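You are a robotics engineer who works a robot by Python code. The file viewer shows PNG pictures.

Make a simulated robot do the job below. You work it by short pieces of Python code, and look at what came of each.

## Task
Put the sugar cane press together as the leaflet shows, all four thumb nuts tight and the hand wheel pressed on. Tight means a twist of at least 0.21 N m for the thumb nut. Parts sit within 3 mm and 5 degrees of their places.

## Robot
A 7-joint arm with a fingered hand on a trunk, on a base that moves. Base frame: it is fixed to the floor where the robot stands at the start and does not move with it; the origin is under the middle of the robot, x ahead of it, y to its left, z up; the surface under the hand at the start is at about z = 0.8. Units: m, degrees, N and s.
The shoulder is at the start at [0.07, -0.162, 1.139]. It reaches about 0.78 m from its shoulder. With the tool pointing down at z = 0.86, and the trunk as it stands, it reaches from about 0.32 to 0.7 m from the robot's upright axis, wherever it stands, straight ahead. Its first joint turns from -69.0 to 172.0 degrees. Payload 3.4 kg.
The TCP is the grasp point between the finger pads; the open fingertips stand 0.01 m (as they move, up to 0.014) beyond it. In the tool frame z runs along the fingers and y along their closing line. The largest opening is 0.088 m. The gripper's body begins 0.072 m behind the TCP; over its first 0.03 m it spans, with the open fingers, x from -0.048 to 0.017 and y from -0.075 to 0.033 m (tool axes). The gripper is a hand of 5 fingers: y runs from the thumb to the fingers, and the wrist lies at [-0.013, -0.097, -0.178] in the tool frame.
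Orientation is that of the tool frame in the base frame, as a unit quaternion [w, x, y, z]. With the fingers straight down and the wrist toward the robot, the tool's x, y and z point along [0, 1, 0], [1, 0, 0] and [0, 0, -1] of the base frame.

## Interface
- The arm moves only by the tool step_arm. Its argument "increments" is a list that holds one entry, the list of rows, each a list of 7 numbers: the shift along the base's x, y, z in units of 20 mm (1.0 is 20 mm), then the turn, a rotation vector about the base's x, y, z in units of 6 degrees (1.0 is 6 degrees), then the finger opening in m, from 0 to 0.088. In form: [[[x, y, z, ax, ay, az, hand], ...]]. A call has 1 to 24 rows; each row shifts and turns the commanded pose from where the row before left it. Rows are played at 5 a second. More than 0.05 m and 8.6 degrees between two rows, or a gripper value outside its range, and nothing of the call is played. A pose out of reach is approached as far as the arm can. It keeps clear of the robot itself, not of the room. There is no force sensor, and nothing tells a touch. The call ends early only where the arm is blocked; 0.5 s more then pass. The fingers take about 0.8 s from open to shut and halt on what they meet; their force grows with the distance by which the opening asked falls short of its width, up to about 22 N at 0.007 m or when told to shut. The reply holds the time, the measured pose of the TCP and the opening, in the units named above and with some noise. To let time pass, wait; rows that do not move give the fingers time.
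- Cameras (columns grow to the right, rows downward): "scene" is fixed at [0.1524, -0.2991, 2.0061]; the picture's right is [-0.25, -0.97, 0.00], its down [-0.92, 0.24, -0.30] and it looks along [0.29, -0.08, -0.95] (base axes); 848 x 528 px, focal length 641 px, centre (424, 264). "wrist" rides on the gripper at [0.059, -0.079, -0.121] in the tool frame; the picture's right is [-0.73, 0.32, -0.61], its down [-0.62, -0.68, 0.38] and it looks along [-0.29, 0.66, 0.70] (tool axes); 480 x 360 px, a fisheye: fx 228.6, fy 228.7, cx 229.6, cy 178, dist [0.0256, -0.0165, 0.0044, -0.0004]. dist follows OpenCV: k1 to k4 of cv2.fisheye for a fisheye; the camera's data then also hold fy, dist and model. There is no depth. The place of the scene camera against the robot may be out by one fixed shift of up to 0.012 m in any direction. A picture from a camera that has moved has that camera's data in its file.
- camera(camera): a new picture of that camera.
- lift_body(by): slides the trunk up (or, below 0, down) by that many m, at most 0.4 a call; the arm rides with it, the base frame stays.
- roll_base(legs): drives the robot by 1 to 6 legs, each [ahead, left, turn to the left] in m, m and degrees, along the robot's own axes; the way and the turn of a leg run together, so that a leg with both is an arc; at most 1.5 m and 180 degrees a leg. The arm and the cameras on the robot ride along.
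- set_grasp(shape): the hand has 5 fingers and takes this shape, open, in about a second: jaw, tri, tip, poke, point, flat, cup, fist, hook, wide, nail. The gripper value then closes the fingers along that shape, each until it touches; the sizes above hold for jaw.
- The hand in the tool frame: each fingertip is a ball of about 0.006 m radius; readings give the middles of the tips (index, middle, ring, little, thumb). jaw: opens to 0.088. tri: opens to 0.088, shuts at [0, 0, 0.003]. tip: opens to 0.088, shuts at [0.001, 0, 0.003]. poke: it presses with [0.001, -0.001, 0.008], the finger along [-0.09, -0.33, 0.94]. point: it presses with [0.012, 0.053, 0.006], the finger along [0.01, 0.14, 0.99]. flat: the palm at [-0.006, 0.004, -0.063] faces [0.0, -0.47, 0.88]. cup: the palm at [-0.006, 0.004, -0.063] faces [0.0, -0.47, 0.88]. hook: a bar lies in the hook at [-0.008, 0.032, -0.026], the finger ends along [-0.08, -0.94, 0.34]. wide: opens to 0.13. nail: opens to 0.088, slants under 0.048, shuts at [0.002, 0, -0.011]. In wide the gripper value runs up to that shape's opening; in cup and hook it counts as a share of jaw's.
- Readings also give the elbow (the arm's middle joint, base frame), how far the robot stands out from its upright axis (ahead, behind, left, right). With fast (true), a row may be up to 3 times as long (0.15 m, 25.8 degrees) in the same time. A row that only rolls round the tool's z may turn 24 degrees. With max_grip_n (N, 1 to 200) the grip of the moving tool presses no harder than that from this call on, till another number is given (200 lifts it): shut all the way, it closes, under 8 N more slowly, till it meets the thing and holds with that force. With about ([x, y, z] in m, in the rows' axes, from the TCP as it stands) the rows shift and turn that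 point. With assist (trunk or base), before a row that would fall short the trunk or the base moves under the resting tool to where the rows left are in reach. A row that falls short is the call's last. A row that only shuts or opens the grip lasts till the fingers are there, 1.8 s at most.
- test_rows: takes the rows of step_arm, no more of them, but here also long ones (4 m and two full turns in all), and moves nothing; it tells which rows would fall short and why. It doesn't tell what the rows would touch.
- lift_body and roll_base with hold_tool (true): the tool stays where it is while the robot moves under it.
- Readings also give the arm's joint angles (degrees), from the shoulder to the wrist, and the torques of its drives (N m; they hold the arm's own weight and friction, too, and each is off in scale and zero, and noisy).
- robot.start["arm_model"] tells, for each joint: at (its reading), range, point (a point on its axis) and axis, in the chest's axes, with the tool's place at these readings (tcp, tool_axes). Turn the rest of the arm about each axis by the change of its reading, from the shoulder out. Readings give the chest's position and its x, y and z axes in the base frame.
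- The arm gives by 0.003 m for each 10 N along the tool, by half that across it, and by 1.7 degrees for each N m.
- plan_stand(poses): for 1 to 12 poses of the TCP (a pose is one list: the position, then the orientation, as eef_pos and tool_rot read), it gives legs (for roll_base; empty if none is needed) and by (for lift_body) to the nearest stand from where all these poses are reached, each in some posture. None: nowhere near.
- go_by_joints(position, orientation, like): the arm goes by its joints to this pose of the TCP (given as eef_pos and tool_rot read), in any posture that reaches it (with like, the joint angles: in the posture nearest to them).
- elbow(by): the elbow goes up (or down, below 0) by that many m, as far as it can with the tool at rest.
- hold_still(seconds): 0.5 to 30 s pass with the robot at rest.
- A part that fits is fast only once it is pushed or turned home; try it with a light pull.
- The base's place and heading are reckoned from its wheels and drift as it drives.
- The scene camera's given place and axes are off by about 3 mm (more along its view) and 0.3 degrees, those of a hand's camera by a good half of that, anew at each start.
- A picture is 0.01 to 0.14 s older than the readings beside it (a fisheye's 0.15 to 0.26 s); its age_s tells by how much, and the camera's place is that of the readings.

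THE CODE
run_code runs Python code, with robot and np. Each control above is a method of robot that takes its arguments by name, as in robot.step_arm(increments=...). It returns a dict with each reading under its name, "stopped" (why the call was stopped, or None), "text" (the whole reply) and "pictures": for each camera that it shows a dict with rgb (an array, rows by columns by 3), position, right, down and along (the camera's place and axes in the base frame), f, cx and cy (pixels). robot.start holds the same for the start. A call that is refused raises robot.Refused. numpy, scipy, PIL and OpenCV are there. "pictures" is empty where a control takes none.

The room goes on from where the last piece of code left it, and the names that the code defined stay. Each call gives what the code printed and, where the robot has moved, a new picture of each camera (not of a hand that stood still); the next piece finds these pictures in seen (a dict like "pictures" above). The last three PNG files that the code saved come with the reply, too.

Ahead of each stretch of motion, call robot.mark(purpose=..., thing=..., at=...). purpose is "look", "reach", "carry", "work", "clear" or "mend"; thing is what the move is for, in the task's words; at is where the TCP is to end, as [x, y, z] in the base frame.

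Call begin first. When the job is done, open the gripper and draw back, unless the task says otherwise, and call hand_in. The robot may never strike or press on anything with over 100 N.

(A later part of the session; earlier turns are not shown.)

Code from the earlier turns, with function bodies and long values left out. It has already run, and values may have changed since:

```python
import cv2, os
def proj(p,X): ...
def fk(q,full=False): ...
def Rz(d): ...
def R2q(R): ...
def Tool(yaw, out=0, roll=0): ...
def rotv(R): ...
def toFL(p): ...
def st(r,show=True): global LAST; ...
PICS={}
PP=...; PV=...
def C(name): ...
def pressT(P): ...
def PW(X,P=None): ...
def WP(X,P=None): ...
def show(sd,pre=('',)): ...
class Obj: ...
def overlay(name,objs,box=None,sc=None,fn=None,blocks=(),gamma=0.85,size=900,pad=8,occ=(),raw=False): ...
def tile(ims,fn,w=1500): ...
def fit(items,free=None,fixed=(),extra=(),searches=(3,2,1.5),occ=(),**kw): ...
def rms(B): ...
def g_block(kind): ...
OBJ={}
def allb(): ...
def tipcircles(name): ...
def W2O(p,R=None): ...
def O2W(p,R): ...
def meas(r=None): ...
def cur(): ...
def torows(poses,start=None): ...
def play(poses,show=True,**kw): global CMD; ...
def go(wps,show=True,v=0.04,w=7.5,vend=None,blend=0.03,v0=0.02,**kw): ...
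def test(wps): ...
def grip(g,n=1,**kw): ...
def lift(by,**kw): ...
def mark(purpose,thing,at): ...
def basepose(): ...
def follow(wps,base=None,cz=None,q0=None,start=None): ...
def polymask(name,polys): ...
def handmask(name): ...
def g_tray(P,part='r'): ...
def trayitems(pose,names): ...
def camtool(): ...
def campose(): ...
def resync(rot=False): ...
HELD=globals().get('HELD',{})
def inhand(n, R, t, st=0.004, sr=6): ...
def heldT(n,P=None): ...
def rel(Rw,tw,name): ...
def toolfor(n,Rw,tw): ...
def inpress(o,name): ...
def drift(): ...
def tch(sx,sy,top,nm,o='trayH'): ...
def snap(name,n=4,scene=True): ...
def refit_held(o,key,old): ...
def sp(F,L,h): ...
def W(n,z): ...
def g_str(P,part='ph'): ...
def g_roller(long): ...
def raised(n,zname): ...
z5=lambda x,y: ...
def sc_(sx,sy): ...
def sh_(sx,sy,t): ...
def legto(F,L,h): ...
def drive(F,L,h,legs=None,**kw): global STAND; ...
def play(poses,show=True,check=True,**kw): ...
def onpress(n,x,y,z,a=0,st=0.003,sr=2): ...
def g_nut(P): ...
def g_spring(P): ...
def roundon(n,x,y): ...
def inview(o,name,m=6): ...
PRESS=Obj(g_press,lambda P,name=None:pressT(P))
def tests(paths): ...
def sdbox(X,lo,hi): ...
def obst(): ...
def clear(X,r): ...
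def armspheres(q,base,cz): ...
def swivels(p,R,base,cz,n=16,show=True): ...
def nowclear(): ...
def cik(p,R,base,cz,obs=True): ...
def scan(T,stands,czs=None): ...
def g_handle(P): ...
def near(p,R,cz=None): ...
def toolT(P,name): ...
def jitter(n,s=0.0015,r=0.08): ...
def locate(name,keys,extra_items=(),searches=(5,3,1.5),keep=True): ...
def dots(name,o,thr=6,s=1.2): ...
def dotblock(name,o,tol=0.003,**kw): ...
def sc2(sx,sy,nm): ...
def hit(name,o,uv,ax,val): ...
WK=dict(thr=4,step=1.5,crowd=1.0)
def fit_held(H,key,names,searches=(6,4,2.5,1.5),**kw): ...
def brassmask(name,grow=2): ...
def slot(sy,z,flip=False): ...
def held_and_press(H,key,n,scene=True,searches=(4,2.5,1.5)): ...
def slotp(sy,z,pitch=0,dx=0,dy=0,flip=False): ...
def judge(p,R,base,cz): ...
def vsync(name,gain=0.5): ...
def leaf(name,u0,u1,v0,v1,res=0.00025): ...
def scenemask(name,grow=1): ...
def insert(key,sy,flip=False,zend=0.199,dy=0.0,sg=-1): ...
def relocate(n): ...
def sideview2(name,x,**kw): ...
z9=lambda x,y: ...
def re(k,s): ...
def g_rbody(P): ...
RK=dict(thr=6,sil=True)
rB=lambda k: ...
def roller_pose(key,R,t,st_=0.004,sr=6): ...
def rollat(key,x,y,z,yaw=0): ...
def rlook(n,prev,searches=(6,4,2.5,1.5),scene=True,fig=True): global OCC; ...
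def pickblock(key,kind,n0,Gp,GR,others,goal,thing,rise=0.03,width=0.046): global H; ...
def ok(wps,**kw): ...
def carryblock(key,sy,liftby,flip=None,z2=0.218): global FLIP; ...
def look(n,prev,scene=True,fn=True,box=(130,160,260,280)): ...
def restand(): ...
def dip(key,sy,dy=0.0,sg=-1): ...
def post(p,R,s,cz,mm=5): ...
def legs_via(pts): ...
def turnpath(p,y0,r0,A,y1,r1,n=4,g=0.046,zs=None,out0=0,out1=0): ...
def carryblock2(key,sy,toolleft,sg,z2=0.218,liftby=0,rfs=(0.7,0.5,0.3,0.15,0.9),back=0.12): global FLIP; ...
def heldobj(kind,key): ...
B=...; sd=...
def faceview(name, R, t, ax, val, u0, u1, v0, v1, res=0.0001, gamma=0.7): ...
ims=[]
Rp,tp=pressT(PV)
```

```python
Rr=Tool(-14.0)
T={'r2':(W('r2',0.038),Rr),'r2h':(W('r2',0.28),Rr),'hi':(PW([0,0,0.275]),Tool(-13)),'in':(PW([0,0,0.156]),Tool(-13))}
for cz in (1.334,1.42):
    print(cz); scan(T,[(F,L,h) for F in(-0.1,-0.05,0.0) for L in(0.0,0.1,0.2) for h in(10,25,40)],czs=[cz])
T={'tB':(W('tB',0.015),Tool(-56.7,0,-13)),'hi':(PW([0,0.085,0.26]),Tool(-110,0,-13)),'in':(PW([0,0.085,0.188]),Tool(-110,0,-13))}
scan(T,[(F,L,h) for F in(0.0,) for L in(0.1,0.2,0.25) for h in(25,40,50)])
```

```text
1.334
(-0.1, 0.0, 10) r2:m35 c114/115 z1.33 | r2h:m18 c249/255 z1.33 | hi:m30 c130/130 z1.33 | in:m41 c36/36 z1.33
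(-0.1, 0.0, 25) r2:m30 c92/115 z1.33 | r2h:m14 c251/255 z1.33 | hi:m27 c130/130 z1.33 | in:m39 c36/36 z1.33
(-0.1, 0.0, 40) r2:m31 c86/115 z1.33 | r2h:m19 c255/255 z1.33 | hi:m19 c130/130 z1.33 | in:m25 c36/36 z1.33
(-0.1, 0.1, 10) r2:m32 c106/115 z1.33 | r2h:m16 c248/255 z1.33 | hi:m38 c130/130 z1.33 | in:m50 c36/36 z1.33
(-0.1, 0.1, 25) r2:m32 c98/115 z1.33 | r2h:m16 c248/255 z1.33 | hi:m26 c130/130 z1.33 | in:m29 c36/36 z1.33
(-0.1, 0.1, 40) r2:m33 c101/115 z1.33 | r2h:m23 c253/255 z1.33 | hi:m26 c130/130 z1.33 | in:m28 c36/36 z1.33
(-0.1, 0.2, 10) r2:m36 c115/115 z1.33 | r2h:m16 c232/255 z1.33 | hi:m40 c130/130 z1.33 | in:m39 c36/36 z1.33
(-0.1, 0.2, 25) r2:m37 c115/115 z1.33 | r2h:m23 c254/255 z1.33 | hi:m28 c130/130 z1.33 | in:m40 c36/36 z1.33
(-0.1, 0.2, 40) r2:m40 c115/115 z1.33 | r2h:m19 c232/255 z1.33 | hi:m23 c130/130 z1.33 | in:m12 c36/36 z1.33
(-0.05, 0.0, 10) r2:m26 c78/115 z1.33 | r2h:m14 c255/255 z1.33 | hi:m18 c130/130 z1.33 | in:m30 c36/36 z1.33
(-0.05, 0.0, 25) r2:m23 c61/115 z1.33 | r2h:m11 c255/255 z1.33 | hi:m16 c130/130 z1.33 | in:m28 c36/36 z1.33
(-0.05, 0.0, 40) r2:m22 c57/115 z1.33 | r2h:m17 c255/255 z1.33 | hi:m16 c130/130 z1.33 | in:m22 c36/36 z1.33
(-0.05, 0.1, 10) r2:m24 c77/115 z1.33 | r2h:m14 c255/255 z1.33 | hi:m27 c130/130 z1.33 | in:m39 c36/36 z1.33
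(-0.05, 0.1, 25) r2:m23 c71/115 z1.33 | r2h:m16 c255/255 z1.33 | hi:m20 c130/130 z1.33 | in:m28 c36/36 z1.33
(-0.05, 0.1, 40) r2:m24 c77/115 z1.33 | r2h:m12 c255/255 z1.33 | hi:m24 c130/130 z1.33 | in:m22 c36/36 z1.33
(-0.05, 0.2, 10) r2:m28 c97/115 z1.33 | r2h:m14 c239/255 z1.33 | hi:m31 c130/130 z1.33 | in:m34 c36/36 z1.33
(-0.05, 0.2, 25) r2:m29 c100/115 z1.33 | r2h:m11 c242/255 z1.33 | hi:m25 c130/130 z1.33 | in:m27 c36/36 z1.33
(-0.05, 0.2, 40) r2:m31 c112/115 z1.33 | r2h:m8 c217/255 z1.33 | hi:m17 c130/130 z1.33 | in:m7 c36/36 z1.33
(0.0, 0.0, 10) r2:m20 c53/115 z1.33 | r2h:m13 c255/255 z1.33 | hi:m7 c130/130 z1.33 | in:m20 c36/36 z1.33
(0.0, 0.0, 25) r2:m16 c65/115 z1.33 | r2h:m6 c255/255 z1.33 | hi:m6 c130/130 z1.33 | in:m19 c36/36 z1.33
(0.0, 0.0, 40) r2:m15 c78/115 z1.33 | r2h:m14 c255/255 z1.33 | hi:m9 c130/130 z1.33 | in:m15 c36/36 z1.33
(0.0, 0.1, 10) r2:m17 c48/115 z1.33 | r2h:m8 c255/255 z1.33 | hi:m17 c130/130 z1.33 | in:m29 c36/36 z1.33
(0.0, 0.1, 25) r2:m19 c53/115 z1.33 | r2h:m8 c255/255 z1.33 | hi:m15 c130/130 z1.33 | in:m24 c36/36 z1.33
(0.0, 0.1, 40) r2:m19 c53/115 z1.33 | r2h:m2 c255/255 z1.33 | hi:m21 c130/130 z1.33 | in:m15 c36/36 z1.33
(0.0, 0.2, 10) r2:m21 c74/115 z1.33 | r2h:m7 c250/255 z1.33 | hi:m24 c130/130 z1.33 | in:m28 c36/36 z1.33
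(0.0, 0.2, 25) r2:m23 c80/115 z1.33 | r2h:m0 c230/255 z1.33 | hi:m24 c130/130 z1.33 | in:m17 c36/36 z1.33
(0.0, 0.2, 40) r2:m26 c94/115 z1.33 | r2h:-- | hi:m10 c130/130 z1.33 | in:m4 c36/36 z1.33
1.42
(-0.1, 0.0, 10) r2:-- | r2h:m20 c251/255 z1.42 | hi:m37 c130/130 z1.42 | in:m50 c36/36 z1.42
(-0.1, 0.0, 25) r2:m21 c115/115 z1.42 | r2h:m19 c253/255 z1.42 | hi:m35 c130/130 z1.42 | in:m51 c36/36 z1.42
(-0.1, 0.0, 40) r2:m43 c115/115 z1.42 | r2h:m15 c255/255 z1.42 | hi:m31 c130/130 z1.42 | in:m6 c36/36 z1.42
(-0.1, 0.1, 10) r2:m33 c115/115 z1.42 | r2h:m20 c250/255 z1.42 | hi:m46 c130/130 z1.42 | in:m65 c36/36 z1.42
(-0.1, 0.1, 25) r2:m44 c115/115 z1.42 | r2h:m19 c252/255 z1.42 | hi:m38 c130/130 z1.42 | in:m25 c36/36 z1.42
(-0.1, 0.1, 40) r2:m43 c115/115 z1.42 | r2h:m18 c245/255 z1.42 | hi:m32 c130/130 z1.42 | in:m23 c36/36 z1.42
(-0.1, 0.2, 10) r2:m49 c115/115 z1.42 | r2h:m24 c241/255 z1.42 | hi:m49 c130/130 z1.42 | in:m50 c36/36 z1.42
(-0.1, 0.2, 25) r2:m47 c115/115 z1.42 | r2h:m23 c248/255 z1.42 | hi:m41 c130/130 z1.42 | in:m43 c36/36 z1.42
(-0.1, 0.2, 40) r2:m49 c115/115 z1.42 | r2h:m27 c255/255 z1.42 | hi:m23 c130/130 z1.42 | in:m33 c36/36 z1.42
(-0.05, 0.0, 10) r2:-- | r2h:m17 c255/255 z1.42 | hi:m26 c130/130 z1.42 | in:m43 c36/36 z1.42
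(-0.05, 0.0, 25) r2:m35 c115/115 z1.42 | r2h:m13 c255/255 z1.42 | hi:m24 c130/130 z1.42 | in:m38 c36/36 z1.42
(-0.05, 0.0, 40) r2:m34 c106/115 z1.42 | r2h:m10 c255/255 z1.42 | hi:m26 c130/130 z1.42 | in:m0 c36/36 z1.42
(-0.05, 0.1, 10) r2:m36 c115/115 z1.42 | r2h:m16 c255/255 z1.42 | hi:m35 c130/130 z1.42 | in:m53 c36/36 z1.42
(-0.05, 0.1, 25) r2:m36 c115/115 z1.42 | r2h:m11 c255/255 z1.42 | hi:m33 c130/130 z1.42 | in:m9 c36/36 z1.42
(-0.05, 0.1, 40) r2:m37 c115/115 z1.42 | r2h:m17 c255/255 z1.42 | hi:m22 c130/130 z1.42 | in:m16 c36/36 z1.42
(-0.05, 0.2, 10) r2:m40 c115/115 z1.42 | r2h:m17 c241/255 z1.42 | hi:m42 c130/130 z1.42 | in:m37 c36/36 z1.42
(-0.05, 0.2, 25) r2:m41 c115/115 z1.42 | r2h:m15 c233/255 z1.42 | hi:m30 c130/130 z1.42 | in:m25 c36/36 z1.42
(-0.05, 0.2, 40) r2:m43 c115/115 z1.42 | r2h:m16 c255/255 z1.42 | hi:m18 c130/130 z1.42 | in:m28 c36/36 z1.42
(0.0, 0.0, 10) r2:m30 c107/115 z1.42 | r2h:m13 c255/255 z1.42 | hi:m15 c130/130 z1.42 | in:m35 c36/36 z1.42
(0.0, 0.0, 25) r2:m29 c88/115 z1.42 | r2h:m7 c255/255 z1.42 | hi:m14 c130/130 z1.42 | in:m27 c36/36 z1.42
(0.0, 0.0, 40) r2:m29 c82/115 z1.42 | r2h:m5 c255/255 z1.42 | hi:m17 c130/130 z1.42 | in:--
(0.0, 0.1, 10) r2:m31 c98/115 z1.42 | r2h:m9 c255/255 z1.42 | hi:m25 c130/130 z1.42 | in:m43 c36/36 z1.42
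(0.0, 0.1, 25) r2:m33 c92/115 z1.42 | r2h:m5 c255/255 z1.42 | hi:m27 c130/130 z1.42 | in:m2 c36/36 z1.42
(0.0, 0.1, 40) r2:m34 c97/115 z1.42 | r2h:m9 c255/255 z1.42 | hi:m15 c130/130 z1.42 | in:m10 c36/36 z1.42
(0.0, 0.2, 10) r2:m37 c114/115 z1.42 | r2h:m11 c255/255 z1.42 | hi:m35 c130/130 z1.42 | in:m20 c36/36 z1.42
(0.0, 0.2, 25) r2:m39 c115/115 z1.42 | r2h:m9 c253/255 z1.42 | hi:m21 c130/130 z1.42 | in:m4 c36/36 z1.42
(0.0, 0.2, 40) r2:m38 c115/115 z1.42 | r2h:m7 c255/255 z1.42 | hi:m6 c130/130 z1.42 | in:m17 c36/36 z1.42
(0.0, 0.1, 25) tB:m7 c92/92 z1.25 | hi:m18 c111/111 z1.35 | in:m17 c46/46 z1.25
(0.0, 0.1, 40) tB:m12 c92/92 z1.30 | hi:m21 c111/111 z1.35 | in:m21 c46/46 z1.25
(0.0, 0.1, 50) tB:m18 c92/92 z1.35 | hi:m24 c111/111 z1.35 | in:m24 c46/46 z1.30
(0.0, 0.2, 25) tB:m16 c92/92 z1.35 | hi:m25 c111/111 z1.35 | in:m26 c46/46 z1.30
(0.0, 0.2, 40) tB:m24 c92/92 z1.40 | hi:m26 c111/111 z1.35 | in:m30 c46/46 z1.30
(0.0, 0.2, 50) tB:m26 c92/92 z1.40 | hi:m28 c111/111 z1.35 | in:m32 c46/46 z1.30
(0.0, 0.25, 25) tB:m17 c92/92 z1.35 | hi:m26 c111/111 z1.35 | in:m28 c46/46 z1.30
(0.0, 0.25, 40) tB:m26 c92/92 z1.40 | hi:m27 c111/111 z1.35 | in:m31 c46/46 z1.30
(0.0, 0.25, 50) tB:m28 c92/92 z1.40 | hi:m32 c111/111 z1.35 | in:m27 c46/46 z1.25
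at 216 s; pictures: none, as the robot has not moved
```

```python
T={'r2':(W('r2',0.038),Rr),'r2h':(W('r2',0.2),Rr),'in':(PW([0,0,0.156]),Tool(-13)),'tB123':(W('tB',0.015),Tool(123.3,0,-13)),'tB-57':(W('tB',0.015),Tool(-56.7,0,-13)),'L70h':(PW([0,0.085,0.26]),Tool(70,0,-13)),'L70':(PW([0,0.085,0.188]),Tool(70,0,-13)),'L-110':(PW([0,0.085,0.188]),Tool(-110,0,-13))}
for cz in (1.28,1.334):
    print(cz); scan(T,[(F,L,h) for F in(-0.08,-0.04) for L in(0.15,0.2,0.25) for h in(0,12,25)],czs=[cz])
```

```text
1.28
(-0.08, 0.15, 0) r2:m27 c87/115 z1.28 | r2h:m19 c173/221 z1.28 | in:m40 c36/36 z1.28 | tB123:-- | tB-57:-- | L70h:m23 c111/111 z1.28 | L70:m31 c46/46 z1.28 | L-110:--
(-0.08, 0.15, 12) r2:m25 c79/113 z1.28 | r2h:m14 c168/206 z1.28 | in:m42 c36/36 z1.28 | tB123:-- | tB-57:-- | L70h:m24 c111/111 z1.28 | L70:m29 c46/46 z1.28 | L-110:m7 c46/46 z1.28
(-0.08, 0.15, 25) r2:m25 c79/115 z1.28 | r2h:m20 c188/221 z1.28 | in:m30 c36/36 z1.28 | tB123:-- | tB-57:-- | L70h:m23 c111/111 z1.28 | L70:m26 c46/46 z1.28 | L-110:m20 c46/46 z1.28
(-0.08, 0.2, 0) r2:m28 c97/115 z1.28 | r2h:m21 c168/218 z1.28 | in:m52 c36/36 z1.28 | tB123:-- | tB-57:-- | L70h:m21 c111/111 z1.28 | L70:m23 c46/46 z1.28 | L-110:--
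(-0.08, 0.2, 12) r2:m29 c93/115 z1.28 | r2h:m15 c164/221 z1.28 | in:m41 c36/36 z1.28 | tB123:-- | tB-57:-- | L70h:m20 c111/111 z1.28 | L70:m23 c46/46 z1.28 | L-110:m10 c46/46 z1.28
(-0.08, 0.2, 25) r2:m29 c96/115 z1.28 | r2h:m20 c167/221 z1.28 | in:m36 c36/36 z1.28 | tB123:-- | tB-57:-- | L70h:m16 c111/111 z1.28 | L70:m20 c46/46 z1.28 | L-110:m22 c46/46 z1.28
(-0.08, 0.25, 0) r2:m33 c112/115 z1.28 | r2h:m22 c169/215 z1.28 | in:m54 c36/36 z1.28 | tB123:-- | tB-57:-- | L70h:m15 c111/111 z1.28 | L70:m17 c46/46 z1.28 | L-110:m0 c46/46 z1.28
(-0.08, 0.25, 12) r2:m32 c110/115 z1.28 | r2h:m19 c167/221 z1.28 | in:m40 c36/36 z1.28 | tB123:-- | tB-57:-- | L70h:m13 c111/111 z1.28 | L70:m17 c46/46 z1.28 | L-110:m13 c46/46 z1.28
(-0.08, 0.25, 25) r2:m35 c115/115 z1.28 | r2h:m19 c190/221 z1.28 | in:m41 c36/36 z1.28 | tB123:-- | tB-57:m16 c92/92 z1.28 | L70h:m9 c111/111 z1.28 | L70:m12 c46/46 z1.28 | L-110:m27 c46/46 z1.28
(-0.04, 0.15, 0) r2:m21 c64/115 z1.28 | r2h:m15 c184/219 z1.28 | in:m38 c36/36 z1.28 | tB123:-- | tB-57:-- | L70h:m28 c111/111 z1.28 | L70:m35 c46/46 z1.28 | L-110:m1 c46/46 z1.28
(-0.04, 0.15, 12) r2:m20 c56/115 z1.28 | r2h:m12 c179/200 z1.28 | in:m37 c36/36 z1.28 | tB123:-- | tB-57:-- | L70h:m26 c111/111 z1.28 | L70:m33 c46/46 z1.28 | L-110:m13 c46/46 z1.28
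(-0.04, 0.15, 25) r2:m19 c57/115 z1.28 | r2h:m13 c199/221 z1.28 | in:m25 c36/36 z1.28 | tB123:-- | tB-57:m12 c92/92 z1.28 | L70h:m21 c111/111 z1.28 | L70:m25 c46/46 z1.28 | L-110:m20 c46/46 z1.28
(-0.04, 0.2, 0) r2:m23 c76/112 z1.28 | r2h:m15 c175/213 z1.28 | in:m46 c36/36 z1.28 | tB123:-- | tB-57:-- | L70h:m24 c111/111 z1.28 | L70:m26 c46/46 z1.28 | L-110:m4 c46/46 z1.28
(-0.04, 0.2, 12) r2:m22 c72/113 z1.28 | r2h:m13 c170/221 z1.28 | in:m36 c36/36 z1.28 | tB123:-- | tB-57:-- | L70h:m23 c111/111 z1.28 | L70:m26 c46/46 z1.28 | L-110:m17 c46/46 z1.28
(-0.04, 0.2, 25) r2:m22 c77/115 z1.28 | r2h:m11 c173/221 z1.28 | in:m29 c36/36 z1.28 | tB123:-- | tB-57:m12 c92/92 z1.28 | L70h:m18 c111/111 z1.28 | L70:m23 c46/46 z1.28 | L-110:m24 c46/46 z1.28
(-0.04, 0.25, 0) r2:m26 c92/115 z1.28 | r2h:m17 c171/207 z1.28 | in:m47 c36/36 z1.28 | tB123:-- | tB-57:-- | L70h:m18 c111/111 z1.28 | L70:m21 c46/46 z1.28 | L-110:m7 c46/46 z1.28
(-0.04, 0.25, 12) r2:m26 c92/115 z1.28 | r2h:m14 c170/221 z1.28 | in:m38 c36/36 z1.28 | tB123:-- | tB-57:m13 c92/92 z1.28 | L70h:m15 c111/111 z1.28 | L70:m21 c46/46 z1.28 | L-110:m19 c46/46 z1.28
(-0.04, 0.25, 25) r2:m28 c99/115 z1.28 | r2h:m10 c162/221 z1.28 | in:m38 c36/36 z1.28 | tB123:-- | tB-57:m14 c92/92 z1.28 | L70h:m12 c111/111 z1.28 | L70:m16 c46/46 z1.28 | L-110:m27 c46/46 z1.28
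1.334
(-0.08, 0.15, 0) r2:m32 c109/115 z1.33 | r2h:m20 c169/221 z1.33 | in:m54 c36/36 z1.33 | tB123:-- | tB-57:-- | L70h:m30 c111/111 z1.33 | L70:m31 c46/46 z1.33 | L-110:--
(-0.08, 0.15, 12) r2:m30 c100/115 z1.33 | r2h:m17 c164/214 z1.33 | in:m49 c36/36 z1.33 | tB123:-- | tB-57:-- | L70h:m30 c111/111 z1.33 | L70:m27 c46/46 z1.33 | L-110:--
(-0.08, 0.15, 25) r2:m31 c98/115 z1.33 | r2h:m17 c166/201 z1.33 | in:m20 c36/36 z1.33 | tB123:-- | tB-57:-- | L70h:m25 c111/111 z1.33 | L70:m17 c46/46 z1.33 | L-110:m11 c46/46 z1.33
(-0.08, 0.2, 0) r2:m34 c115/115 z1.33 | r2h:m23 c181/221 z1.33 | in:m61 c36/36 z1.33 | tB123:-- | tB-57:-- | L70h:m22 c111/111 z1.33 | L70:m26 c46/46 z1.33 | L-110:m1 c46/46 z1.33
(-0.08, 0.2, 12) r2:m34 c111/115 z1.33 | r2h:m20 c179/210 z1.33 | in:m35 c36/36 z1.33 | tB123:-- | tB-57:-- | L70h:m21 c111/111 z1.33 | L70:m23 c46/46 z1.33 | L-110:m0 c46/46 z1.33
(-0.08, 0.2, 25) r2:m34 c114/115 z1.33 | r2h:m19 c169/221 z1.33 | in:m32 c36/36 z1.33 | tB123:-- | tB-57:-- | L70h:m20 c111/111 z1.33 | L70:m15 c46/46 z1.33 | L-110:m16 c46/46 z1.33
(-0.08, 0.25, 0) r2:m37 c115/115 z1.33 | r2h:m25 c171/221 z1.33 | in:m58 c36/36 z1.33 | tB123:-- | tB-57:-- | L70h:m16 c111/111 z1.33 | L70:m19 c46/46 z1.33 | L-110:m2 c46/46 z1.33
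(-0.08, 0.25, 12) r2:m37 c115/115 z1.33 | r2h:m25 c172/209 z1.33 | in:m44 c36/36 z1.33 | tB123:-- | tB-57:-- | L70h:m16 c111/111 z1.33 | L70:m17 c46/46 z1.33 | L-110:m0 c46/46 z1.33
(-0.08, 0.25, 25) r2:m39 c115/115 z1.33 | r2h:m24 c181/221 z1.33 | in:m40 c36/36 z1.33 | tB123:-- | tB-57:-- | L70h:m11 c111/111 z1.33 | L70:m14 c46/46 z1.33 | L-110:m21 c46/46 z1.33
(-0.04, 0.15, 0) r2:m26 c86/115 z1.33 | r2h:m16 c193/221 z1.33 | in:m44 c36/36 z1.33 | tB123:-- | tB-57:-- | L70h:m28 c111/111 z1.33 | L70:m35 c46/46 z1.33 | L-110:--
(-0.04, 0.15, 12) r2:m24 c79/115 z1.33 | r2h:m14 c190/208 z1.33 | in:m44 c36/36 z1.33 | tB123:-- | tB-57:-- | L70h:m32 c111/111 z1.33 | L70:m20 c46/46 z1.33 | L-110:m0 c46/46 z1.33
(-0.04, 0.15, 25) r2:m23 c80/115 z1.33 | r2h:m10 c172/221 z1.33 | in:m16 c36/36 z1.33 | tB123:-- | tB-57:-- | L70h:m24 c111/111 z1.33 | L70:m21 c46/46 z1.33 | L-110:m17 c46/46 z1.33
(-0.04, 0.2, 0) r2:m28 c96/115 z1.33 | r2h:m17 c168/218 z1.33 | in:m52 c36/36 z1.33 | tB123:-- | tB-57:-- | L70h:m27 c111/111 z1.33 | L70:m30 c46/46 z1.33 | L-110:--
(-0.04, 0.2, 12) r2:m26 c92/115 z1.33 | r2h:m15 c165/201 z1.33 | in:m30 c36/36 z1.33 | tB123:-- | tB-57:-- | L70h:m24 c111/111 z1.33 | L70:m18 c46/46 z1.33 | L-110:m3 c46/46 z1.33
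(-0.04, 0.2, 25) r2:m27 c96/115 z1.33 | r2h:m14 c171/221 z1.33 | in:m24 c36/36 z1.33 | tB123:-- | tB-57:-- | L70h:m23 c111/111 z1.33 | L70:m20 c46/46 z1.33 | L-110:m22 c46/46 z1.33
(-0.04, 0.25, 0) r2:m31 c110/115 z1.33 | r2h:m19 c169/214 z1.33 | in:m41 c36/36 z1.33 | tB123:-- | tB-57:-- | L70h:m20 c111/111 z1.33 | L70:m23 c46/46 z1.33 | L-110:m1 c46/46 z1.33
(-0.04, 0.25, 12) r2:m31 c109/115 z1.33 | r2h:m19 c169/199 z1.33 | in:m41 c36/36 z1.33 | tB123:-- | tB-57:-- | L70h:m19 c111/111 z1.33 | L70:m10 c46/46 z1.33 | L-110:m7 c46/46 z1.33
(-0.04, 0.25, 25) r2:m32 c115/115 z1.33 | r2h:m16 c160/221 z1.33 | in:m36 c36/36 z1.33 | tB123:-- | tB-57:m19 c92/92 z1.33 | L70h:m14 c111/111 z1.33 | L70:m16 c46/46 z1.33 | L-110:m28 c46/46 z1.33
at 216 s; pictures: none, as the robot has not moved
```

```python
p,R=cur()
go([(p+[0,0,0.05],R,0.046),(p+[0,0,0.10],R,0.06)],v=0.03,v0=0.01,vend=0.015)
snap('68'); brassmask('W68'); locate('W68',['press'],searches=(6,4,2.5,1.5))
mark('reach','long-shaft roller',W('r2',0.038))
st(robot.set_grasp(shape='jaw')); CMD[2]=0.088
lg,Fm=legs_via([(-0.04,0.24,27)]); assert Fm<0.026
drive(0,0,0,legs=lg)
snap('69'); print(cur(),toFL(cur()[0]))
```

```text
t 217.8 stop None pos [0.3689, -0.389, 1.0926] q [0.112, 0.175, 0.978, 0.004] w 0.0604 
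  j [87.3, 54.0, -101.4, 112.6, -90.4, 37.2, 151.4] tau [10.39, 0.15, 5.95, -0.01, 0.02, -0.54, -0.03] elb [0.1212, -0.6507, 1.3235] base [-0.0725, -0.2143, -10.5] cz 1.3349
  rows 5 err mm [-2.4  1.   1.6] deg [ 0.05 -0.17 -0.02]
W68tx=-1.3(0.3)  W68ty=0.3(0.3)  W68tz=0.1(0.4)
  rot [ 0.03  0.01 -0.04] W68:556/0.30
t 218.7 stop None pos [0.3708, -0.3888, 1.0924] q [0.111, 0.175, 0.978, 0.005] w 0.0815 
  j [87.4, 53.9, -101.4, 112.7, -90.5, 37.3, 151.6] tau [11.02, 0.44, 6.17, 0.27, 0.0, -0.58, -0.01] elb [0.1196, -0.6502, 1.3189] base [-0.0725, -0.2143, -10.5] cz 1.3349
legs [[0.19, 0.439, 37.234]] max F 0.023
t 222.0 stop None pos [0.519, 0.3599, 1.093] q [0.104, -0.139, 0.984, 0.038] w 0.0814 
  j [87.3, 54.0, -101.4, 112.7, -90.4, 37.3, 151.4] tau [10.78, -0.1, 5.94, 0.24, -0.11, -0.54, 0.01] elb [0.4739, 0.0039, 1.3228] base [0.0592, 0.2349, 26.0] cz 1.3373
resync mm [-0.2  5.5  1.2] deg [-0.03  0.06 -0.05]
base F,L [-0.031  0.238  0.   ] 26.3
(array([0.5138, 0.3649, 1.0922]), array([[-0.9382, -0.2876,  0.1926],
       [-0.272 ,  0.9567,  0.1037],
       [-0.2141,  0.0449, -0.9758]])) [0.3562 0.5199 1.0922]
at 227 s; pictures: scene, wrist
```

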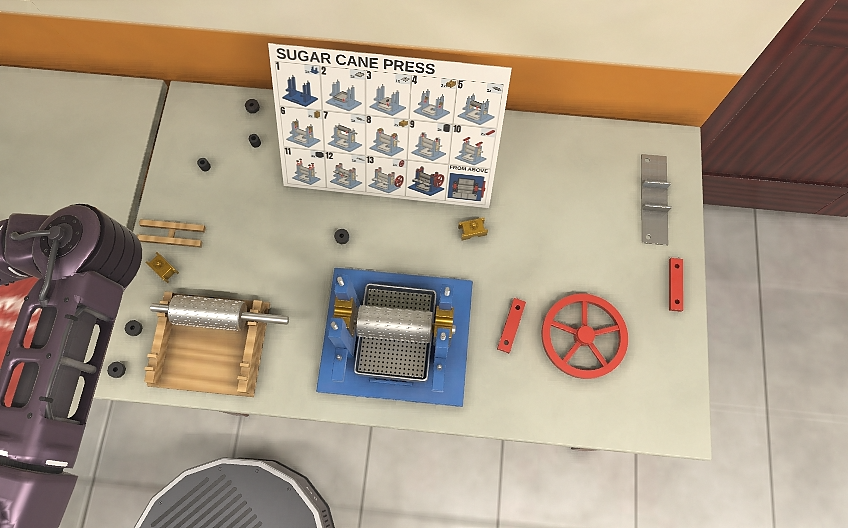

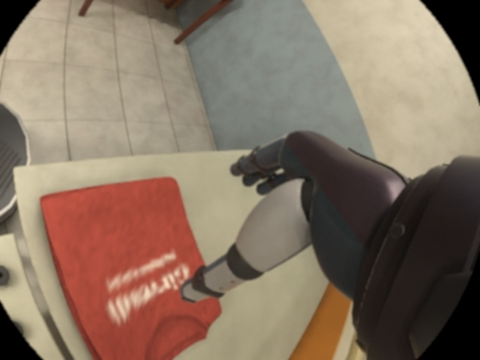

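```python
x0=(PV['r2_x'],PV['r2_y'],PV['r2_a'])
sd,B=fit([(OBJ['r2'],'S69',dict(thr=6,sil=True,step=1.0))],free=['r2_'],searches=(2,1.5)); show(sd); rms(B); print(x0)
def r2grasp():
    R,t=OBJ['r2'].pose(PV); return t+R@[0.0,-0.0035,-0.005],Tool(PV['r2_a']+6.5)
Gp,GR=r2grasp(); p,R=cur(); A=Gp+[0,0,0.065]
wps=turnpath(p,106.7,-12.4,A,PV['r2_a']+6.5,0,g=0.078,zs=[0.15,0.35,0.65,1])
print(ok(wps,w=8.3)); follow(wps); print(Gp)
tests([wps+[(Gp,GR),(Gp+[0,-0.03,0.1],GR),(PW([0,0.2,0.275]),GR),(PW([0,0,0.275]),GR),(PW([0,0,0.156]),GR)]])
overlay('S69',[OBJ['r2']],fn='a.png',size=900);
```

```text
r2_a=-20.13(0.12)  r2_x=518.2(0.2)  r2_y=19.7(0.2)
S69:297/0.41
(np.float64(0.5186536844965041), np.float64(0.020827813574943486), np.float64(-19.88511138247219))
(False, 'would fall short: row 6, 7, 8, 16 (row 6: joint 6, 7 at its end (1 is at the shoulder); short by 0.016 m and 6.0 degrees; another posture of the arm reaches the last pose; with assist the robot looks ')
[  21   50  -24  126 -125   75  172] err 0.0 0.1 margin 0 j 7 elb [ 0.377 -0.04   1.155]
[  -4   33    7  131 -144   81  172] err 18.5 6.6 margin 0 j 6 elb [ 0.27  -0.026  1.078]
[ -12   11   27  127 -161   81  172] err 8.4 2.5 margin 0 j 6 elb [0.187 0.041 1.038]
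[  -6   -3   47  115 -164   71  172] err 34.2 9.7 margin 0 j 5 elb [0.177 0.115 1.028]
[0.517  0.0164 0.8377]
33 would fall short: row 3, 4, 5, 6, 7, 8, 9, 10, 11, 12, 13, 14 (row 3: joint 6, 7 at its end (1 is at the shoulder); short by 0.009 m and 3.0 degrees; another posture of the arm reaches the last pose; with assist the robot looks fo
at 230 s; pictures: scene, wrist, a.png
```

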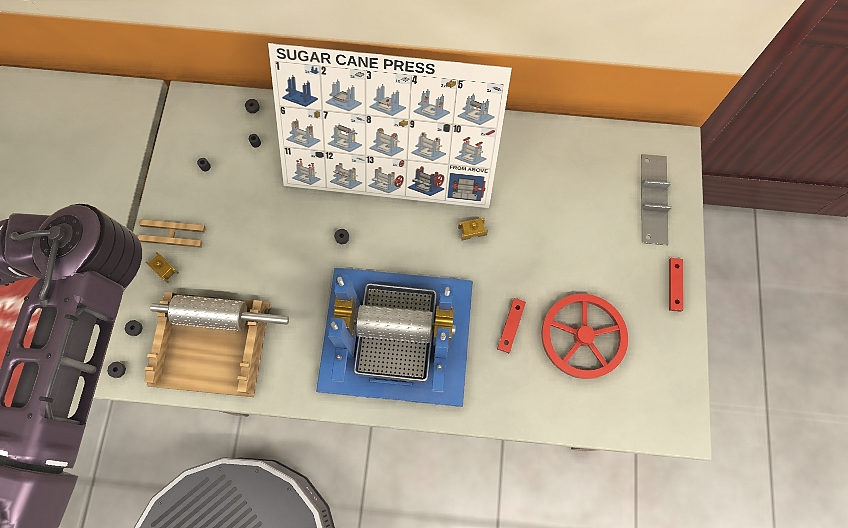

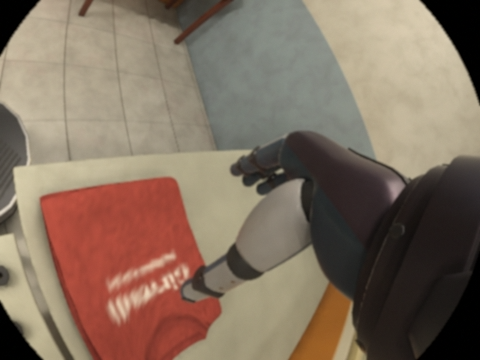

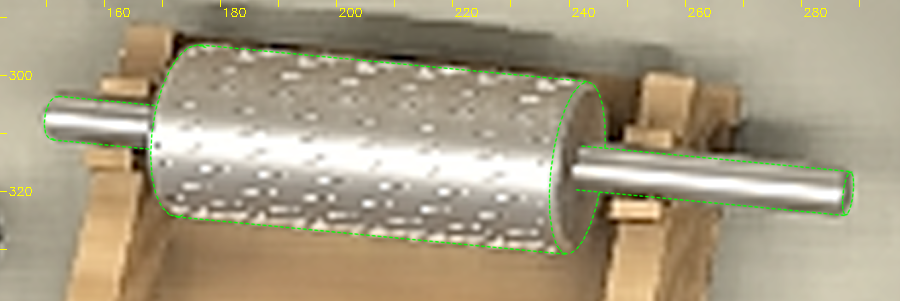

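```python
def post2(p,R,base=None,cz=None,mm=8):
    r=cik(p,R,base or basepose(),cz or LAST['chest position'][2])
    if r is None: print('  none'); return []
    q,m,cl,E=r; k=(m>mm)&(q[:,1]>0)
    for a,b,c,d in zip(q[k],m[k],cl[k],E[k]): print('  ',a.round().astype(int),int(b),int(c),d.round(2))
    return q[k]
def jpath(q1,n=11,q0=None):
    q0=np.array(LAST['joint angles'] if q0 is None else q0,float); b=basepose(); cz=LAST['chest position'][2]
    for s in np.linspace(0,1,n):
        q=np.radians(q0+(np.array(q1)-q0)*s); p,R=fk(q); p=Rz(b[2])@p+[b[0],b[1],cz]; X,r,pts=armspheres(q,b,cz)
        print('  ',toFL(p).round(3),'clear',round(clear(X,r)*1e3),'tcp',round(clear(p[None],np.array([0.05]))*1e3))
A=Gp+[0,0,0.09]
for nm,pp_ in(('A',A),('G',Gp),('mid',PW([0,0.19,0.275])),('hi',PW([0,0,0.275])),('in',PW([0,0,0.156]))):
    print(nm); post2(pp_,GR,mm=14)
```

```text
A
   [  46   86 -101  119    6  -56  119] 25 172 [ 0.35 -0.14  1.3 ]
   [-16  83 -34 119   8 -56 110] 24 160 [ 0.33 -0.15  1.28]
   [-31  77 -14 119   9 -58 102] 23 150 [ 0.3  -0.15  1.26]
   [-35  71  -6 119  11 -59  93] 22 140 [ 0.28 -0.15  1.24]
   [-36  65   0 119  12 -60  85] 20 134 [ 0.26 -0.15  1.21]
   [-35  58   4 119  12 -62  77] 19 132 [ 0.24 -0.15  1.19]
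   [-34  52   8 119  13 -63  68] 17 134 [ 0.22 -0.13  1.17]
   [-32  46  12 119  13 -65  61] 16 140 [ 0.2  -0.12  1.14]
   [-30  39  15 119  13 -67  53] 14 148 [ 0.19 -0.1   1.12]
G
   [-20  16  23 101   6 -54  27] 27 114 [0.16 0.   1.05]
   [-17  11  28 101   6 -54  19] 26 114 [0.16 0.03 1.04]
   [-15   6  33 101   7 -55  11] 25 114 [0.16 0.06 1.04]
   [-11   1  39 101   7 -56   3] 24 114 [0.16 0.08 1.03]
   [  49   71 -117  101   -4  -51  137] 29 114 [ 0.39 -0.09  1.25]
   [ 31  73 -95 101  -3 -51 128] 30 114 [ 0.37 -0.11  1.23]
   [ 13  72 -71 101  -2 -50 120] 30 114 [ 0.34 -0.12  1.22]
   [ -2  69 -52 101  -1 -50 111] 30 113 [ 0.32 -0.12  1.21]
   [-13  65 -36 101   0 -50 103] 30 108 [ 0.3  -0.13  1.19]
   [-19  60 -25 101   0 -50  94] 30 108 [ 0.28 -0.13  1.17]
   [-23  55 -16 101   1 -50  86] 30 113 [ 0.26 -0.12  1.16]
   [-25  49  -9 101   2 -50  77] 30 114 [ 0.23 -0.11  1.14]
   [-26  44  -3 101   3 -51  68] 30 114 [ 0.22 -0.1   1.12]
   [-26  38   3 101   4 -51  60] 29 114 [ 0.2  -0.08  1.11]
   [-25  32   8 101   5 -52  52] 29 114 [ 0.19 -0.07  1.09]
   [-24  27  13 101   5 -52  43] 28 114 [ 0.17 -0.05  1.08]
   [-22  21  18 101   6 -53  35] 28 114 [ 0.17 -0.02  1.06]
mid
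   [ 122   37  113  126  -53  -66 -140] 14 139 [0.46 0.03 1.45]
   [ 129   39  112  126  -53  -60 -145] 17 139 [0.44 0.01 1.47]
   [ 137   42  112  126  -53  -54 -151] 17 139 [ 0.42 -0.01  1.49]
   [ 146   44  111  126  -51  -48 -157] 15 139 [ 0.4  -0.03  1.5 ]
   [ 14 128 -83 126 -20 -24 150] 17 139 [ 0.27 -0.13  1.5 ]
   [ 25 127 -87 126  -5 -22 131] 17 139 [ 0.24 -0.14  1.49]
   [ 36 127 -91 126  11 -22 111] 17 139 [ 0.22 -0.16  1.47]
   [ 47 127 -95 126  25 -25  93] 17 139 [ 0.19 -0.17  1.45]
   [ 58 128 -99 126  35 -29  78] 17 139 [ 0.17 -0.18  1.42]
   [  68  129 -103  126   43  -33   67] 17 139 [ 0.15 -0.18  1.4 ]
   [  78  131 -106  126   47  -39   58] 16 139 [ 0.14 -0.18  1.37]
   [  87  133 -108  126   50  -44   50] 14 139 [ 0.12 -0.18  1.34]
hi
   [ -32  116  -96   91  -79  -62 -129] 19 130 [ 0.36 -0.11  1.43]
   [ -20  116 -100   91  -84  -55 -130] 25 130 [ 0.34 -0.12  1.44]
   [  -9  118 -104   91  -89  -49 -131] 29 130 [ 0.32 -0.13  1.46]
   [   2  119 -108   91  -94  -43 -130] 28 130 [ 0.3  -0.14  1.46]
   [  12  121 -110   91 -100  -37 -129] 26 130 [ 0.28 -0.15  1.47]
   [  21  123 -112   91 -108  -31 -127] 24 130 [ 0.25 -0.15  1.47]
   [  30  125 -113   91 -117  -26 -122] 22 130 [ 0.23 -0.16  1.46]
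   [  38  127 -114   91 -130  -21 -113] 20 130 [ 0.2  -0.16  1.46]
   [  46  129 -114   91 -149  -17  -99] 14 130 [ 0.18 -0.17  1.45]
in
   [-51  32  68  78  75 -51 -28] 14 37 [ 0.1  -0.13  1.18]
   [-46  31  72  78  71 -56 -30] 19 37 [ 0.11 -0.12  1.16]
   [-41  29  76  78  66 -61 -33] 20 37 [ 0.12 -0.11  1.14]
   [-36  28  80  78  61 -66 -35] 15 37 [ 0.13 -0.1   1.13]
   [ 104   78  129   78  -67  -60 -134] 17 37 [ 0.36 -0.13  1.33]
   [ 126   81  114   78  -72  -54 -137] 26 37 [ 0.35 -0.14  1.34]
   [ -25   98  -88   78  -77  -49 -139] 31 37 [ 0.33 -0.15  1.35]
   [   6   99 -112   78  -82  -44 -140] 32 37 [ 0.31 -0.16  1.36]
   [  28  102 -128   78  -87  -39 -141] 19 37 [ 0.29 -0.17  1.36]
   [  98  133 -132   78  117  -19  -34] 14 37 [ 0.12 -0.18  1.29]
at 230 s; pictures: none, as the robot has not moved
```

```python
jpath([46,86,-101,119,6,-56,119])
```

```text
[0.357 0.517 1.093] clear 311 tcp 242
   [0.338 0.514 1.088] clear 289 tcp 236
   [0.333 0.512 1.087] clear 269 tcp 235
   [0.341 0.508 1.084] clear 252 tcp 233
   [0.361 0.499 1.077] clear 236 tcp 225
   [0.39  0.481 1.062] clear 224 tcp 210
   [0.422 0.451 1.038] clear 215 tcp 186
   [0.452 0.406 1.009] clear 204 tcp 157
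   [0.474 0.346 0.977] clear 192 tcp 126
   [0.484 0.273 0.949] clear 182 tcp 97
   [0.478 0.192 0.929] clear 173 tcp 77
at 230 s; pictures: none, as the robot has not moved
```

```python
def gojoints(p,R,like):
    po,Ro=W2O(p,R)
    r=st(robot.go_by_joints(position=[float(x) for x in po],orientation=R2q(Ro),like=[float(x) for x in like]))
    CMD[0]=po; CMD[1]=Ro; pm,Rm=meas(); print('  err mm',((pm-po)*1e3).round(1),'deg',np.degrees(rotv(Rm@Ro.T)).round(2)); return r
gojoints(A,GR,[46,86,-101,119,6,-56,119])
snap('70'); handmask('W70')
OCC=[OBJ['trayP'],OBJ['r1P'],OBJ['mLP'],OBJ['mRP'],OBJ['lL'],OBJ['lR']]
B=locate('W70',['press','nA','tB','sA','sB','nC','nD'],[(OBJ['r2'],'W70',RK)],searches=(12,7,4,2,1.5))
tile([overlay('W70',[PRESS,OBJ['r2'],OBJ['nA'],OBJ['sA'],OBJ['sB'],OBJ['tB']],box=(0,0,480,360),size=1300,blocks=B)],'a.png',1600)
```

```text
t 234.2 stop None pos [0.5194, 0.0134, 0.9293] q [-0.001, 0.788, 0.615, -0.002] w 0.0814 
  j [46.2, 86.2, -100.6, 118.8, 6.8, -55.6, 118.2] tau [4.14, 7.2, 3.66, 1.08, -0.49, -0.25, 0.07] elb [0.3502, -0.1371, 1.3008] base [0.0592, 0.235, 26.0] cz 1.3368
  err mm [-2.4 -1.2  1.6] deg [-0.05  0.25 -0.16]
W70tx=-0.0(1.5)  W70ty=0.1(1.5)  W70tz=1.0(0.3)  st9a=0.25(0.09)  st9x=-6.1(1.5)  st9y=1.9(1.6)
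  rot [-0.03  0.05 -0.06] W70:144/0.35 W70:177/0.83 W70:42/0.28 W70:40/0.29 W70:53/0.47 W70:116/0.92
at 239 s; pictures: scene, wrist, a.png
```

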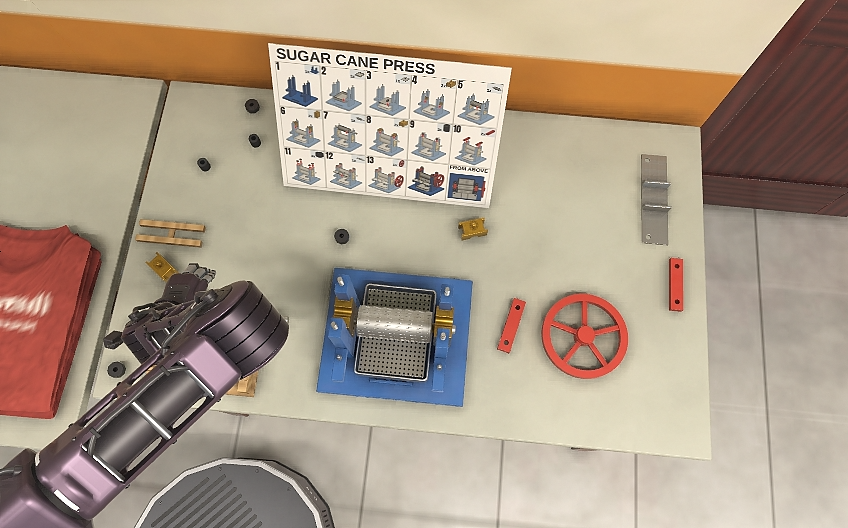

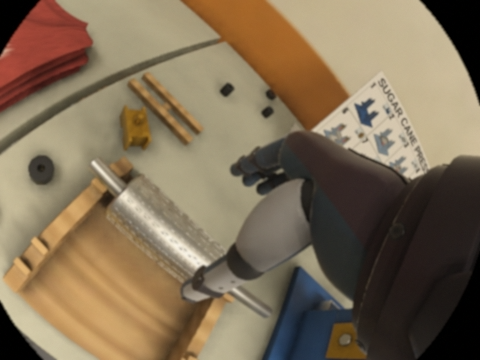

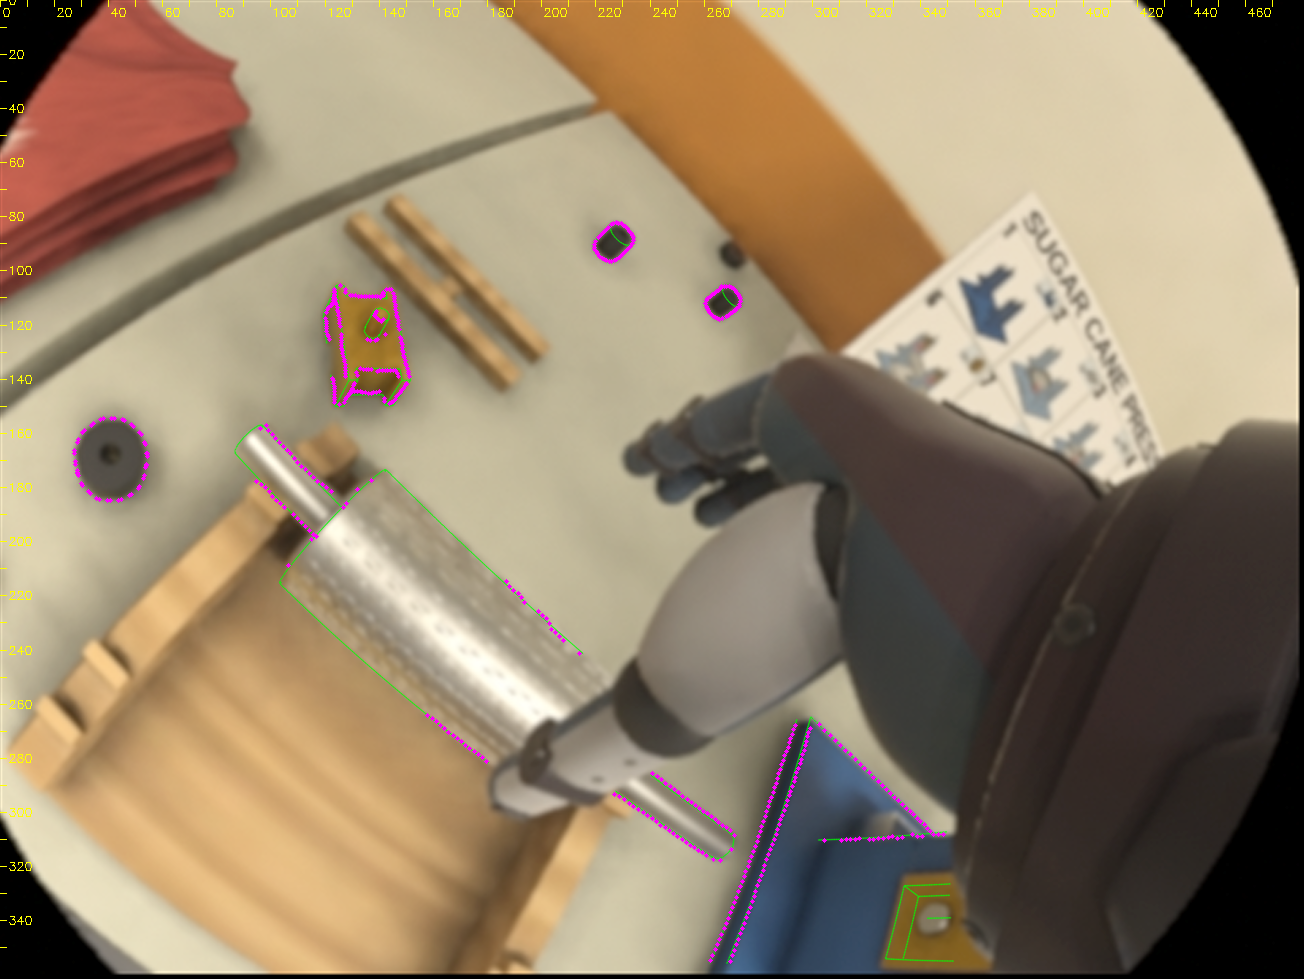

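```python
Gp,GR=r2grasp()
tests([[(Gp,GR),(Gp+[0,0,0.04],GR),(PW([0,0.32,0.20]),GR),(PW([0,0.22,0.275]),GR),(PW([0,0,0.275]),GR),(PW([0,0,0.156]),GR)]])
vsync('W70',0.5)
go([(Gp+[0,0,0.045],GR,0.076),(Gp,GR,0.076)],v=0.025,vend=0.008,blend=0.01)
snap('71',scene=False); handmask('W71')
B=locate('W71',['press','nA','tB','sA','sB','nC','nD'],[(OBJ['r2'],'W71',RK)],searches=(5,3,1.5))
R,t=toolT(PV,'W71'); print('tool-goal',((t-Gp)*1e3).round(1), rel(*OBJ['r2'].pose(PV),'W71')[1])
tile([overlay('W71',[PRESS,OBJ['r2'],OBJ['nA'],OBJ['sA'],OBJ['sB'],OBJ['tB']],box=(0,0,480,360),size=1000,blocks=B)],'a.png',1600)
```

```text
19 every row is in reach
vsync mm [-2.   0.3  0.7] deg [0.04 0.26 0.07]
t 243.4 stop None pos [0.5249, 0.0129, 0.838] q [0.002, 0.787, 0.617, 0.001] w 0.0791 
  j [37.2, 72.6, -101.7, 100.0, -3.4, -50.3, 130.5] tau [5.64, 7.87, 3.38, 0.53, -0.31, -0.26, -0.04] elb [0.3737, -0.1044, 1.2385] base [0.0592, 0.235, 26.0] cz 1.3368
  rows 5 err mm [2.8 0.5 0.3] deg [-0.11 -0.23  0.07]
W71tx=-1.9(0.2)  W71ty=0.3(0.2)  W71tz=0.7(0.2)
  rot [-0.08  0.13 -0.06] W71:51/0.66 W71:236/0.66 W71:46/0.32 W71:41/0.31 W71:82/0.54 W71:77/1.08
tool-goal [ 1.9 -0.2 -0.4] [ 0.0032 -0.0015 -0.0054]
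at 243 s; pictures: scene, wrist, a.png
```

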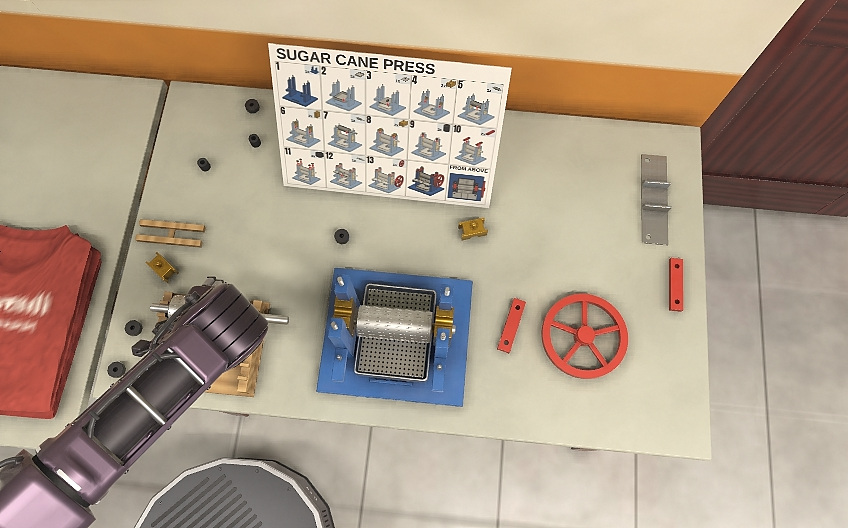

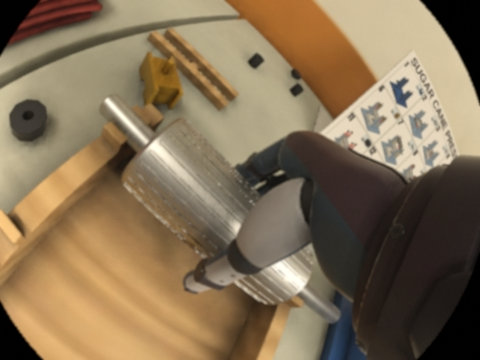

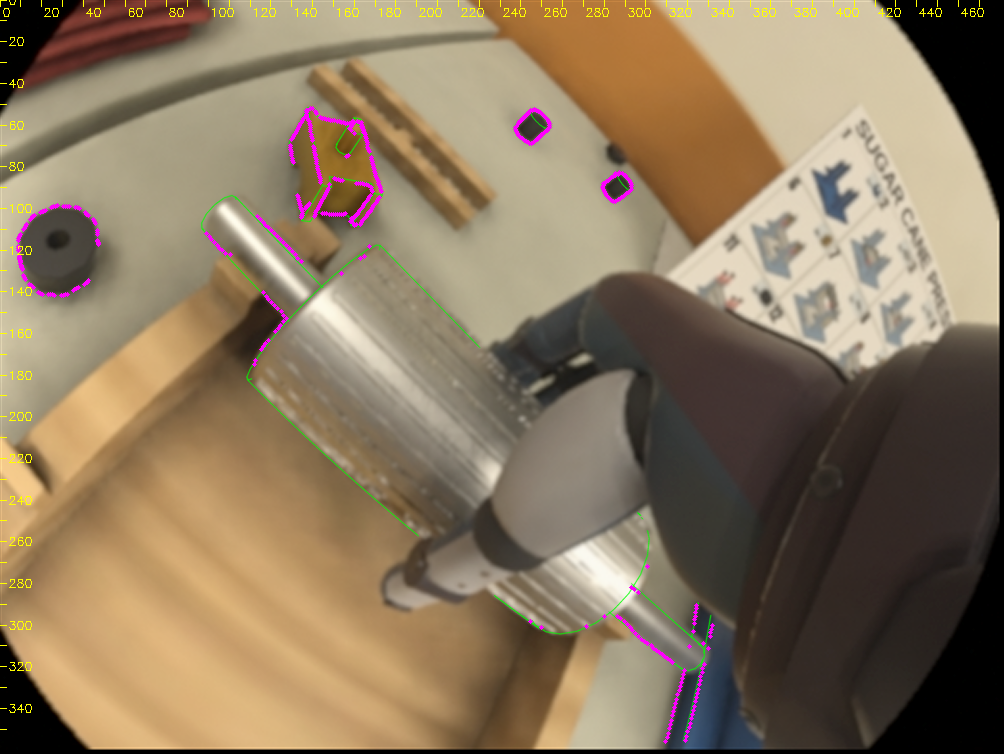

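```python
Ro,to=rel(*OBJ['r2'].pose(PV),'W71')
vsync('W71',0.5)
grip(0.0); print(LAST['fingertips'])
mark('carry','long-shaft roller',PW([0,0,0.156]))
go([(cur()[0]+[0,0,0.028],None)],v=0.010,v0=0.004,vend=0.008); print(LAST['fingertips'])
snap('72'); handmask('W72')
H=Obj(g_roller(True),roller_pose('h72',Ro,to,0.004,5))
sd,B=fit([(H,'W72',RK)],free=['h72'],searches=(8,5,3,1.5)); show(sd); rms(B); R_,t_=heldT('h72'); print(t_,R_[:,1]); print(inpress(H,'W72'))
tile([overlay('W72',[H],box=(60,70,370,350),size=800,blocks=B)],'a.png',1600)
```

```text
vsync mm [ 1.9 -0.2 -0.4] deg [ 0.02 -0.28  0.17]
t 245.3 stop None pos [0.5218, 0.0131, 0.8349] q [0.001, 0.787, 0.618, 0.0] w 0.0533 
  j [37.1, 72.5, -101.8, 100.1, -3.4, -50.2, 130.5] tau [7.43, 9.32, 5.08, -0.8, -1.04, -1.2, 0.11] elb [0.3739, -0.1026, 1.2391] base [0.0592, 0.235, 26.0] cz 1.3358
  rows 1 err mm [-1.2  0.8 -2.6] deg [-0.1   0.07  0.08]
[[0.0049, 0.0375, 0.0048], [-0.0094, 0.0271, 0.0026], [-0.0229, 0.0312, 0.0005], [-0.0362, 0.0322, -0.0101], [-0.0001, -0.0301, 0.0021]]
t 246.4 stop None pos [0.5214, 0.0108, 0.8655] q [0.002, 0.787, 0.618, 0.0] w 0.0464 
  j [38.7, 77.3, -100.6, 106.9, -1.1, -52.3, 126.8] tau [8.05, 10.17, 6.61, 0.49, -1.34, -1.08, 0.24] elb [0.3666, -0.1189, 1.2586] base [0.0592, 0.235, 26.0] cz 1.3369
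  rows 3 err mm [-1.6 -1.5  0. ] deg [-0.19 -0.    0.08]
[[0.0048, 0.0315, 0.0055], [-0.0098, 0.0279, 0.0043], [-0.0233, 0.0283, -0.0001], [-0.036, 0.0303, -0.0103], [-0.0001, -0.028, 0.0025]]
h72_rx=0.84(2.05)  h72_rz=2.70(1.64)  h72_tx=-0.1(2.0)  h72_ty=1.9(1.2)  h72_tz=3.8(2.5)
W72:49/0.72
[ 0.0051 -0.0013 -0.0091] [ 0.9975  0.0692 -0.0127]
(array([ -0.1, 348.6,  72.5]), array([0.6, 0.2, 2.9]))
at 246 s; pictures: scene, wrist, a.png
```

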